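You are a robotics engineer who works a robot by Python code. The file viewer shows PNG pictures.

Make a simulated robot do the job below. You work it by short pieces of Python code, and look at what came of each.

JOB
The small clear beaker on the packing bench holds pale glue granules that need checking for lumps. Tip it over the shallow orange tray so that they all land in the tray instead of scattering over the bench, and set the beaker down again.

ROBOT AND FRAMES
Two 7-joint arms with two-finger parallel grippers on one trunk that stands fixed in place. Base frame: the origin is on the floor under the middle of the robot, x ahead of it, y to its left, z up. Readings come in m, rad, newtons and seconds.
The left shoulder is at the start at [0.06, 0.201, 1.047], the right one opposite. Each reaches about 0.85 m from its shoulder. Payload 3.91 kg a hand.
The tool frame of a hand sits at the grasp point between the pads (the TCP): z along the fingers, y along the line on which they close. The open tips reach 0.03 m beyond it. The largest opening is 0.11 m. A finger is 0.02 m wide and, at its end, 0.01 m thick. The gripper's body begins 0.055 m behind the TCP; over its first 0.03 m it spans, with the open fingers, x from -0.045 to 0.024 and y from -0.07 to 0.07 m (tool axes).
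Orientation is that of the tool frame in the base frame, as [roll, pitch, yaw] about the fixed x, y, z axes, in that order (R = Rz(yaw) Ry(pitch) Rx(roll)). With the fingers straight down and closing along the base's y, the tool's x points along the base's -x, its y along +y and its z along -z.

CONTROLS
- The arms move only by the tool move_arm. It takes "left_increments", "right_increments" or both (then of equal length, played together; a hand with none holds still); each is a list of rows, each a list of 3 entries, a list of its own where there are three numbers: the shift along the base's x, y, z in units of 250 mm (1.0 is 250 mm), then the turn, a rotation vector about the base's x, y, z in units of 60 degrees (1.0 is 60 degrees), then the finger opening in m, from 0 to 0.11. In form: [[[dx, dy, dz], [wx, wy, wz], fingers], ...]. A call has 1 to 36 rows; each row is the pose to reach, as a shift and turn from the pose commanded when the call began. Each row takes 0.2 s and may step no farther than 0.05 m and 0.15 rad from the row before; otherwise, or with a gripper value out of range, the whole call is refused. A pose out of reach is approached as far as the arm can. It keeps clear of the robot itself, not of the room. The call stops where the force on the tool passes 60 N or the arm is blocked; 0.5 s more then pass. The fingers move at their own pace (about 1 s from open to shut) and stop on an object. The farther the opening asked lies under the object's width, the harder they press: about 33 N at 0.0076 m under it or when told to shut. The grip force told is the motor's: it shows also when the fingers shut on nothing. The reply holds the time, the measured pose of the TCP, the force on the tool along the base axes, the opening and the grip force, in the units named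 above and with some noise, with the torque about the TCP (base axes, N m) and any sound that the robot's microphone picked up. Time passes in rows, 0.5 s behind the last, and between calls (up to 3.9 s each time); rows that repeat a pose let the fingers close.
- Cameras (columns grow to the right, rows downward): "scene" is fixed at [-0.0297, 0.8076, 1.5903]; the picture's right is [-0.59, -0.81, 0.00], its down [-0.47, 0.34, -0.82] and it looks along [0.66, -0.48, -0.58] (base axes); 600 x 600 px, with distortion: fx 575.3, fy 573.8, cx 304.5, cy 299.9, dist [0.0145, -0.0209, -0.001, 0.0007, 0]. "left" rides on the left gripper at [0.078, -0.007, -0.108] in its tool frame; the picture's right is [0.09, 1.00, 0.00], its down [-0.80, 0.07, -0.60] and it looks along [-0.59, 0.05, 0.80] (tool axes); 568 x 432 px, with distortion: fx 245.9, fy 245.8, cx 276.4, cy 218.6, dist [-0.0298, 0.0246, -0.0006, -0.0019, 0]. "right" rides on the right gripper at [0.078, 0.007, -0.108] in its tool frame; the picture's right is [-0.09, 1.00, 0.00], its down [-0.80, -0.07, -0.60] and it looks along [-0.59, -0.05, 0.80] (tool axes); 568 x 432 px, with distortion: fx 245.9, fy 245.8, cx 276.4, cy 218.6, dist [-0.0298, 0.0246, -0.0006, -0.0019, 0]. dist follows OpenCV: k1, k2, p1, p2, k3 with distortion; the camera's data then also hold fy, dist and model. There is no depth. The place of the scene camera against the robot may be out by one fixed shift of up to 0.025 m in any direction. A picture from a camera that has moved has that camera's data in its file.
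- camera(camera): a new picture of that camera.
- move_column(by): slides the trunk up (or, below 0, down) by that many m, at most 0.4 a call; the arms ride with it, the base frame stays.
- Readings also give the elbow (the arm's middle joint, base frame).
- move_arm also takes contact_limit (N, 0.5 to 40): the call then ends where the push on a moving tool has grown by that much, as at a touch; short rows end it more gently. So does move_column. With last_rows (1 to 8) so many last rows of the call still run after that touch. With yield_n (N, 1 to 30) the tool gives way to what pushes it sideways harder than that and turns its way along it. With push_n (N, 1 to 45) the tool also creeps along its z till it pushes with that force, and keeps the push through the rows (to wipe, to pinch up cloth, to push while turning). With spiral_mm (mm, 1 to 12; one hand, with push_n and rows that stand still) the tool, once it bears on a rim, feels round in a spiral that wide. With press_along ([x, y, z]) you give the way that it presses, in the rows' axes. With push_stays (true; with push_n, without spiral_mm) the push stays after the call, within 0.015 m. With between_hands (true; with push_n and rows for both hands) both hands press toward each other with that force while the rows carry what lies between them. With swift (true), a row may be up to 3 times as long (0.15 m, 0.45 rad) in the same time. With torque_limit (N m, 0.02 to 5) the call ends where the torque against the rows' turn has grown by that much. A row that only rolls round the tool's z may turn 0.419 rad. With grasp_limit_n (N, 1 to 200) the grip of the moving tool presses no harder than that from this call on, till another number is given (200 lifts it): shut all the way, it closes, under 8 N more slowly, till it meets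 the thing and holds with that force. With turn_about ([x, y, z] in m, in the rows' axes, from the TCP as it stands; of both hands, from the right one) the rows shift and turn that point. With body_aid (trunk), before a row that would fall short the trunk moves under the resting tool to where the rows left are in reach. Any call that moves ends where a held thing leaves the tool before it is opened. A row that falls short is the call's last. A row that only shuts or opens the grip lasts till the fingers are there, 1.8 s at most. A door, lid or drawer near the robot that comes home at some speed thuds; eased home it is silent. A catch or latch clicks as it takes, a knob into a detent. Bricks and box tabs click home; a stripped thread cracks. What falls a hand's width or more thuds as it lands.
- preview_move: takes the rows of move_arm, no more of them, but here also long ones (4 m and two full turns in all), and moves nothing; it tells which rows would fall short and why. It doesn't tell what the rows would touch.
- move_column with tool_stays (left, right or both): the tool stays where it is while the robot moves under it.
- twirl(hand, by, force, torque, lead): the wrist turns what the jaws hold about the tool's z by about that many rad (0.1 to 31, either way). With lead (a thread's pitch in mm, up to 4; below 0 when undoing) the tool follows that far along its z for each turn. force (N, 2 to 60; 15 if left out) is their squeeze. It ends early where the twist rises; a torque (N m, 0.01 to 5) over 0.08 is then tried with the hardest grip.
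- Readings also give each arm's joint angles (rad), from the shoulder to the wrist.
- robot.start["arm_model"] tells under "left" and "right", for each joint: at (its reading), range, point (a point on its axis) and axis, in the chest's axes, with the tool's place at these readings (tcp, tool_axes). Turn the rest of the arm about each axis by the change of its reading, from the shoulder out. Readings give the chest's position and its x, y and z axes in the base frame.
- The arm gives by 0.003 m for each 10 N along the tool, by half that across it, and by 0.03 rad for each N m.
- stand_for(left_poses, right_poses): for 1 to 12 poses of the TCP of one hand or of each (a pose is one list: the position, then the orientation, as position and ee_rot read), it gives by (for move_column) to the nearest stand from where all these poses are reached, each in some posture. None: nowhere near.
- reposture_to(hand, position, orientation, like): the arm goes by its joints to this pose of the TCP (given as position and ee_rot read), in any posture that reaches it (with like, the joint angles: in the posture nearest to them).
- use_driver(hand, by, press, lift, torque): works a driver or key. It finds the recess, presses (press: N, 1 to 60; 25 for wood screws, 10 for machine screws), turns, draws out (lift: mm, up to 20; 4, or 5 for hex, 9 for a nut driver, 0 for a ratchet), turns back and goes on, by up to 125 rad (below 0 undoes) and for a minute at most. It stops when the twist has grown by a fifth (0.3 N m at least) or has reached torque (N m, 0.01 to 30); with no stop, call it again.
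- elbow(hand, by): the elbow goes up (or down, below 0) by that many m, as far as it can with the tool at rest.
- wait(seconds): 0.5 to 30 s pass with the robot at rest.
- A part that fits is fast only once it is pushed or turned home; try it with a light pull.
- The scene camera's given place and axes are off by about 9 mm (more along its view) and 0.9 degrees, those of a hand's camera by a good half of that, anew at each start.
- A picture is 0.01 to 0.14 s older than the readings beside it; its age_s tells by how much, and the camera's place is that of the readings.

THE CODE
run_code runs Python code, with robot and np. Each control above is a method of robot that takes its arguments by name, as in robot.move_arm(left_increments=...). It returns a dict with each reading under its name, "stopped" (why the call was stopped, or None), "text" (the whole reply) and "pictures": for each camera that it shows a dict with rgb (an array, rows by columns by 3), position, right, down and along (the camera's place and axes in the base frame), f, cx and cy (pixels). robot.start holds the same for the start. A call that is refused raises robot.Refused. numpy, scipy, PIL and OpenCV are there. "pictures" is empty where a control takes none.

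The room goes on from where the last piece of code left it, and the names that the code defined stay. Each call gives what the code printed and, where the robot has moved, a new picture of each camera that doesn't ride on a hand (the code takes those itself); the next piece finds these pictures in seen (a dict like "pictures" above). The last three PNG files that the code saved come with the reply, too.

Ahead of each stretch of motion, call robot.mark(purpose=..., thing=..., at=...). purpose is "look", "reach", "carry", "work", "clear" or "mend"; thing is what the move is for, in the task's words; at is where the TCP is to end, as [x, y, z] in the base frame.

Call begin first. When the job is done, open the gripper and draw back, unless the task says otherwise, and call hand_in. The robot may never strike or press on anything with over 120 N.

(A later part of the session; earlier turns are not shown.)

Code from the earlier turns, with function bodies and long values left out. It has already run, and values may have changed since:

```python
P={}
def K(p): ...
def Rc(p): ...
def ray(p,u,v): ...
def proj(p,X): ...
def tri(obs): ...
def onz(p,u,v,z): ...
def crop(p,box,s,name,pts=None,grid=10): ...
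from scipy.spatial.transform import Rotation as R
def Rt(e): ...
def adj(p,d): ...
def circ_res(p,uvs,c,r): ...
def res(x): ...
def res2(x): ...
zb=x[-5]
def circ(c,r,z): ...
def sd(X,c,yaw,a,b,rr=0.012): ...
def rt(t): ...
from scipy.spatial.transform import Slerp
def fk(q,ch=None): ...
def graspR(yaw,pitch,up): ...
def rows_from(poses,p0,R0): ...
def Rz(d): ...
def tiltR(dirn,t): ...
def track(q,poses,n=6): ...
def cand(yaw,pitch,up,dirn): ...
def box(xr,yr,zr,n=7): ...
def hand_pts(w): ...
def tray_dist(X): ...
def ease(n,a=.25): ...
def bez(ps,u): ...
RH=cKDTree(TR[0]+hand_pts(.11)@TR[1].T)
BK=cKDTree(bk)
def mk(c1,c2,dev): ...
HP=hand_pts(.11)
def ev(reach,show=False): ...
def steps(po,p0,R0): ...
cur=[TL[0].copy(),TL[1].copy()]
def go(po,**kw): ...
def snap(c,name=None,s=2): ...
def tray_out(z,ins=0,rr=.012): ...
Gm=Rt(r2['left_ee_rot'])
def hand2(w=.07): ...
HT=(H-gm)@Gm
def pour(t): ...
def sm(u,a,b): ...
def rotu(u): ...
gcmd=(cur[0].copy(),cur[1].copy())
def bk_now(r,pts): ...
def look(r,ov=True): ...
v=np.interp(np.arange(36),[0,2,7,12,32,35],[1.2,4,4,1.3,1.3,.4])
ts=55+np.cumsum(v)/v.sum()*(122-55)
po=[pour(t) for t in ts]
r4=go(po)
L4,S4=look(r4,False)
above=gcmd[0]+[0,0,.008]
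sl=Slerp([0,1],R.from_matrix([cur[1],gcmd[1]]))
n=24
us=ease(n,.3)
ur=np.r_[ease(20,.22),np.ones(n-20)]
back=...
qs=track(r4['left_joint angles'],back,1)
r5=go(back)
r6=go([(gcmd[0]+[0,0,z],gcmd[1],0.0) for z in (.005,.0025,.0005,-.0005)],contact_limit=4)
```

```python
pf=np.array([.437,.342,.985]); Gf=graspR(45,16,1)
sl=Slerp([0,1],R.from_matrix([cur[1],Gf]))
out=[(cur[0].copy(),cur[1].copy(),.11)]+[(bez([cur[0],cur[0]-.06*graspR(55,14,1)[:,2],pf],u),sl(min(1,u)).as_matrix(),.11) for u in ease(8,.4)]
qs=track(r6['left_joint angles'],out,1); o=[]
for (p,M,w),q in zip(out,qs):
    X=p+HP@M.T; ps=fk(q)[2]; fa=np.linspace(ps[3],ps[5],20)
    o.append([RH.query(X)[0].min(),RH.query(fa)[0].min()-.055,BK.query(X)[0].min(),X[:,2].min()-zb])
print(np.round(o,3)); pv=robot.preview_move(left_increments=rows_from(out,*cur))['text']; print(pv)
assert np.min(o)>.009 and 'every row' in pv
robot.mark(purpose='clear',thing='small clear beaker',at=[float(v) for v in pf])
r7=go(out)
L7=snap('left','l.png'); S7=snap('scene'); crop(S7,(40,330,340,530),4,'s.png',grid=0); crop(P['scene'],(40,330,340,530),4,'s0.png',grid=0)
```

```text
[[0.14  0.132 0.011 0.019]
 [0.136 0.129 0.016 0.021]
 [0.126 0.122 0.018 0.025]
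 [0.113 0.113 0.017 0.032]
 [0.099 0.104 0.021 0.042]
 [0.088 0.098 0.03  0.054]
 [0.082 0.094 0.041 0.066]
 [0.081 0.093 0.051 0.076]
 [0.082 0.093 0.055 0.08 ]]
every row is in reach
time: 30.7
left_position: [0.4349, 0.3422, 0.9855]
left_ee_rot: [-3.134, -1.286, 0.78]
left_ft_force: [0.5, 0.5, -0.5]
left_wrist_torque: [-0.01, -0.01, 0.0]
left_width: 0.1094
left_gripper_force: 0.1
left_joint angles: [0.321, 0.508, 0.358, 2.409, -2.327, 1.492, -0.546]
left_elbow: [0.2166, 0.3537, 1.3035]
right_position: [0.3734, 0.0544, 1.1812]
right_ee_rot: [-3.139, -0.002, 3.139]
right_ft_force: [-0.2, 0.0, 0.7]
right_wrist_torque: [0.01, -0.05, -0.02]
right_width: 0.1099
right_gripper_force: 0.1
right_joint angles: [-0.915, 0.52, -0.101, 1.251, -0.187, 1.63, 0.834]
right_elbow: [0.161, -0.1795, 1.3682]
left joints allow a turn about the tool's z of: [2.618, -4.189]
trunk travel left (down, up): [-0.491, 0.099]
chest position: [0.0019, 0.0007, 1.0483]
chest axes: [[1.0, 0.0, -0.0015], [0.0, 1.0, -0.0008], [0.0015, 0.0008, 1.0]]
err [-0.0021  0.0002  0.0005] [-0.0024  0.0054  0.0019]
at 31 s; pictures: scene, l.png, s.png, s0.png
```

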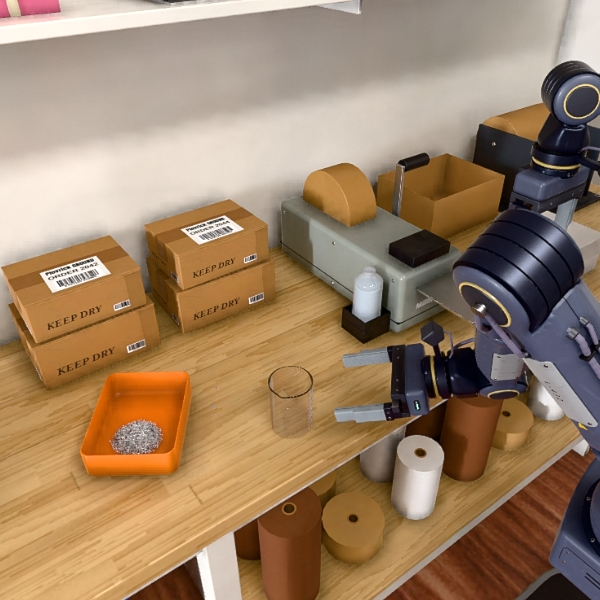

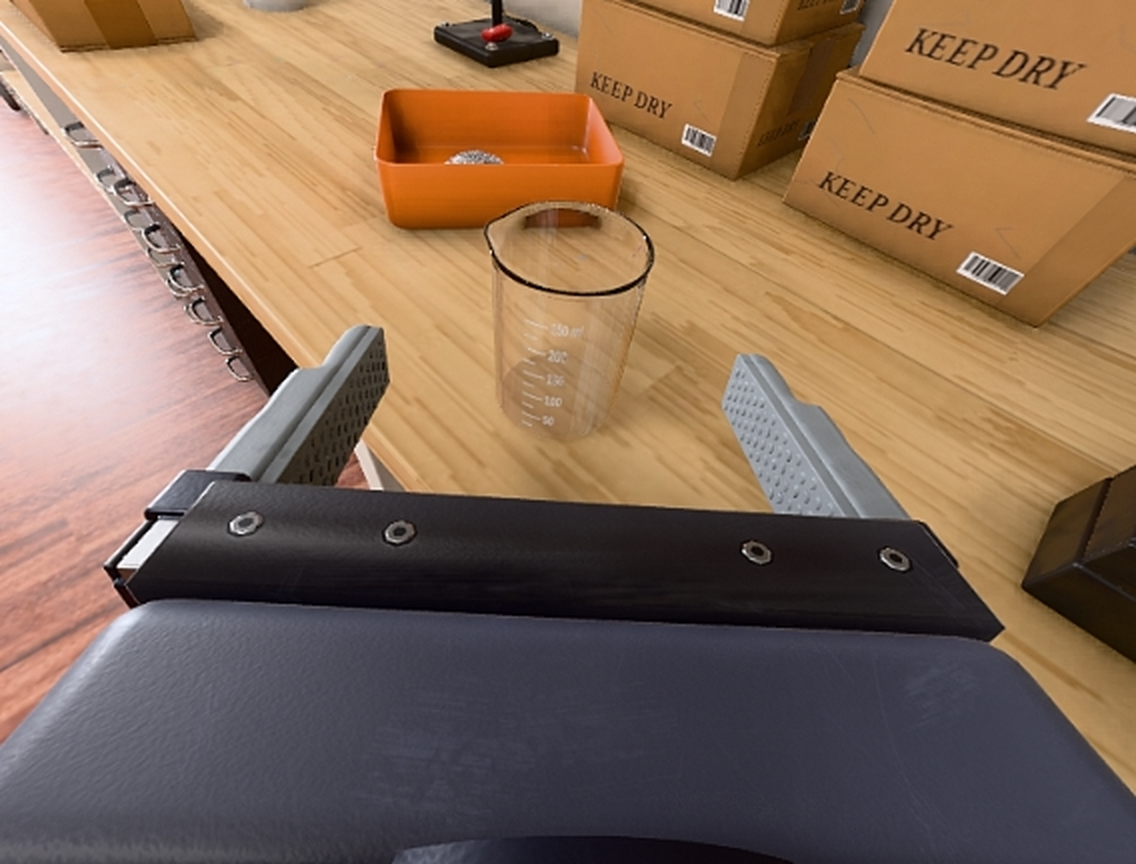

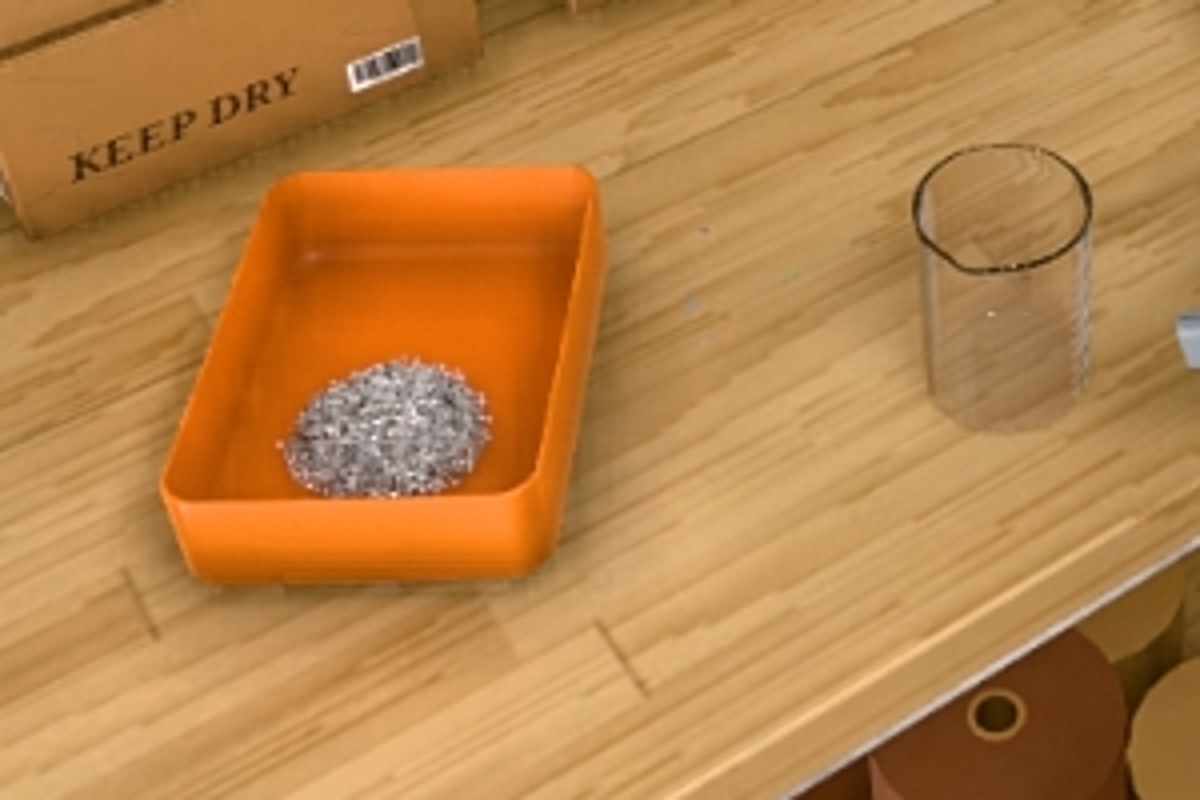

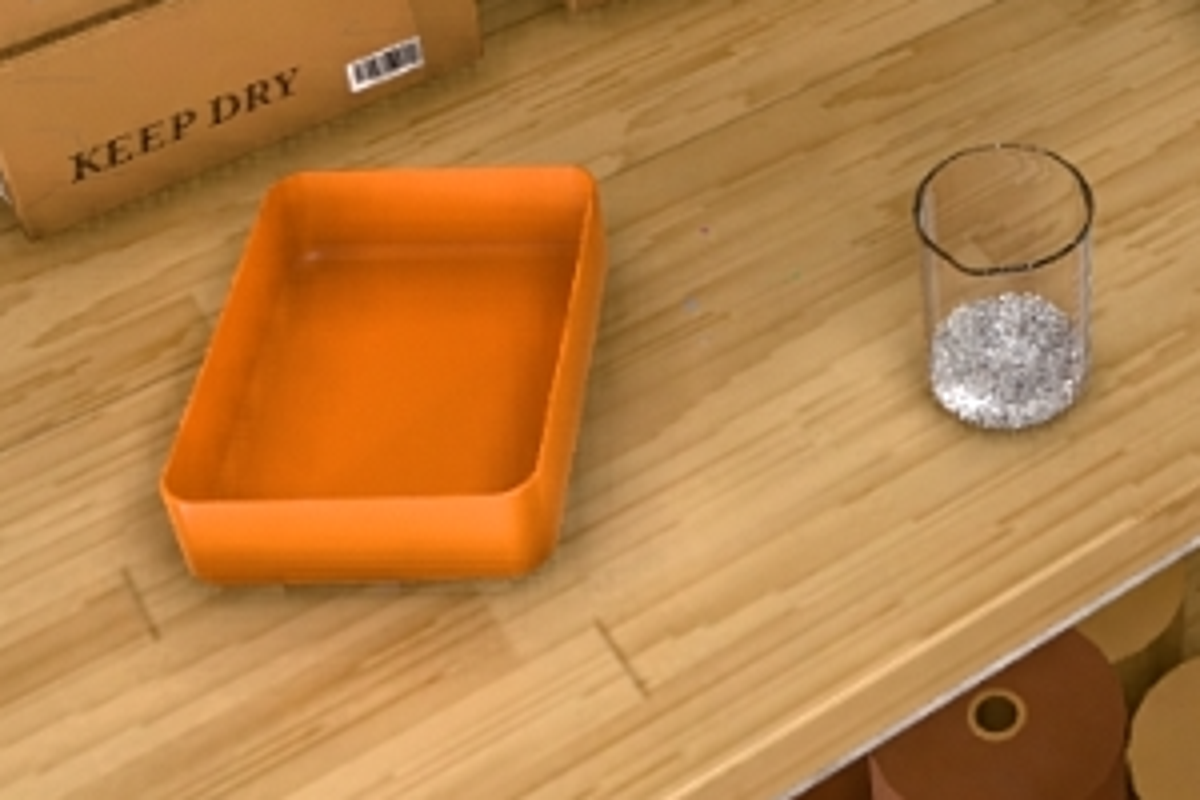

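```python
crop(snap('left'),(230,140,330,235),10,'a.png',grid=0)
crop(snap('right'),(450,140,568,230),8,'b.png',grid=0)
```

```text
at 31 s; pictures: a.png, b.png
```

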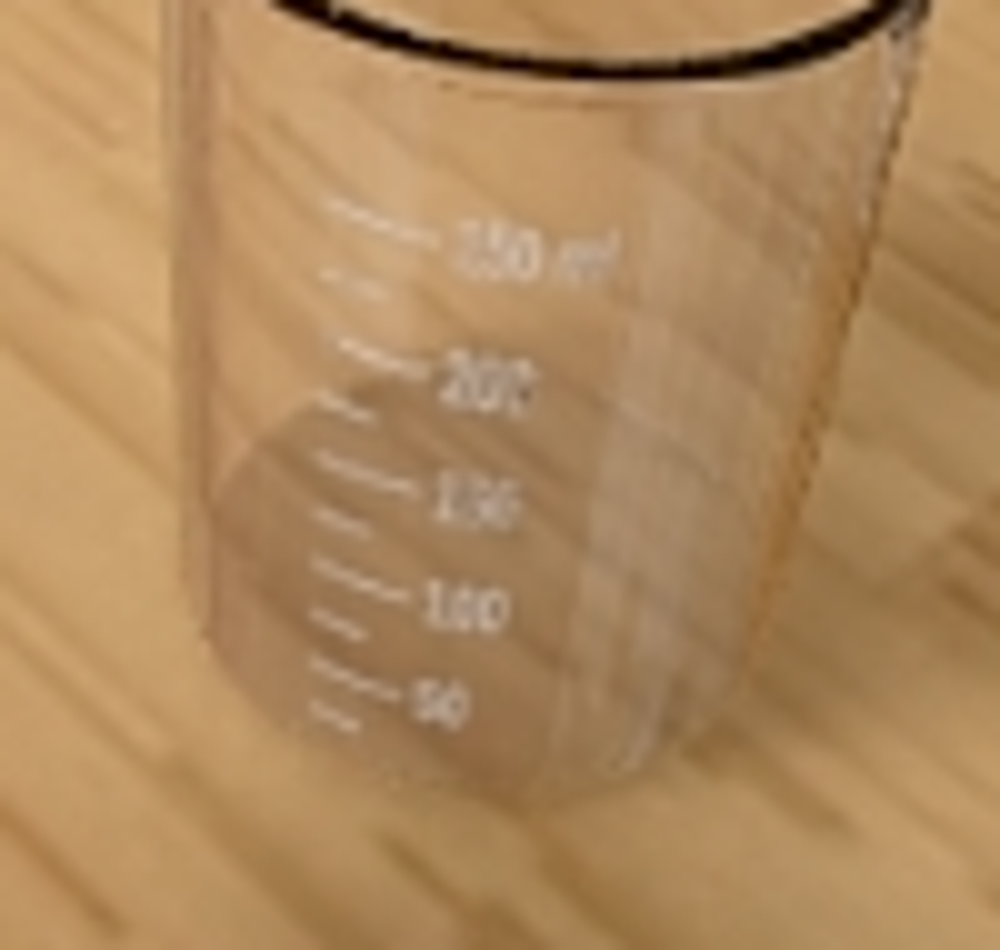

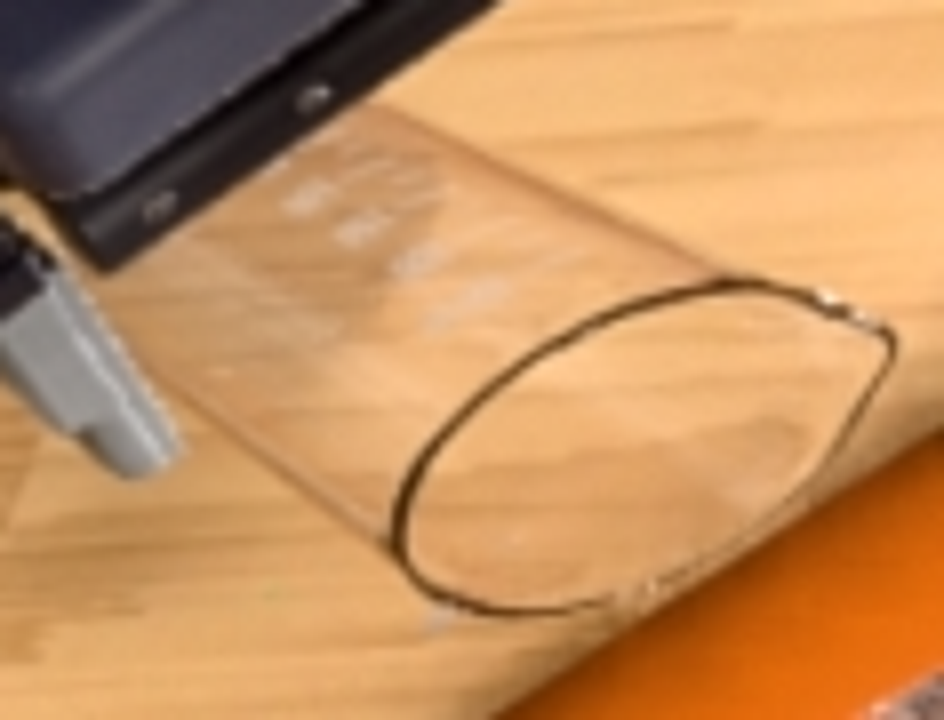

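Request:
hand_in()

```text
Handed in.
```

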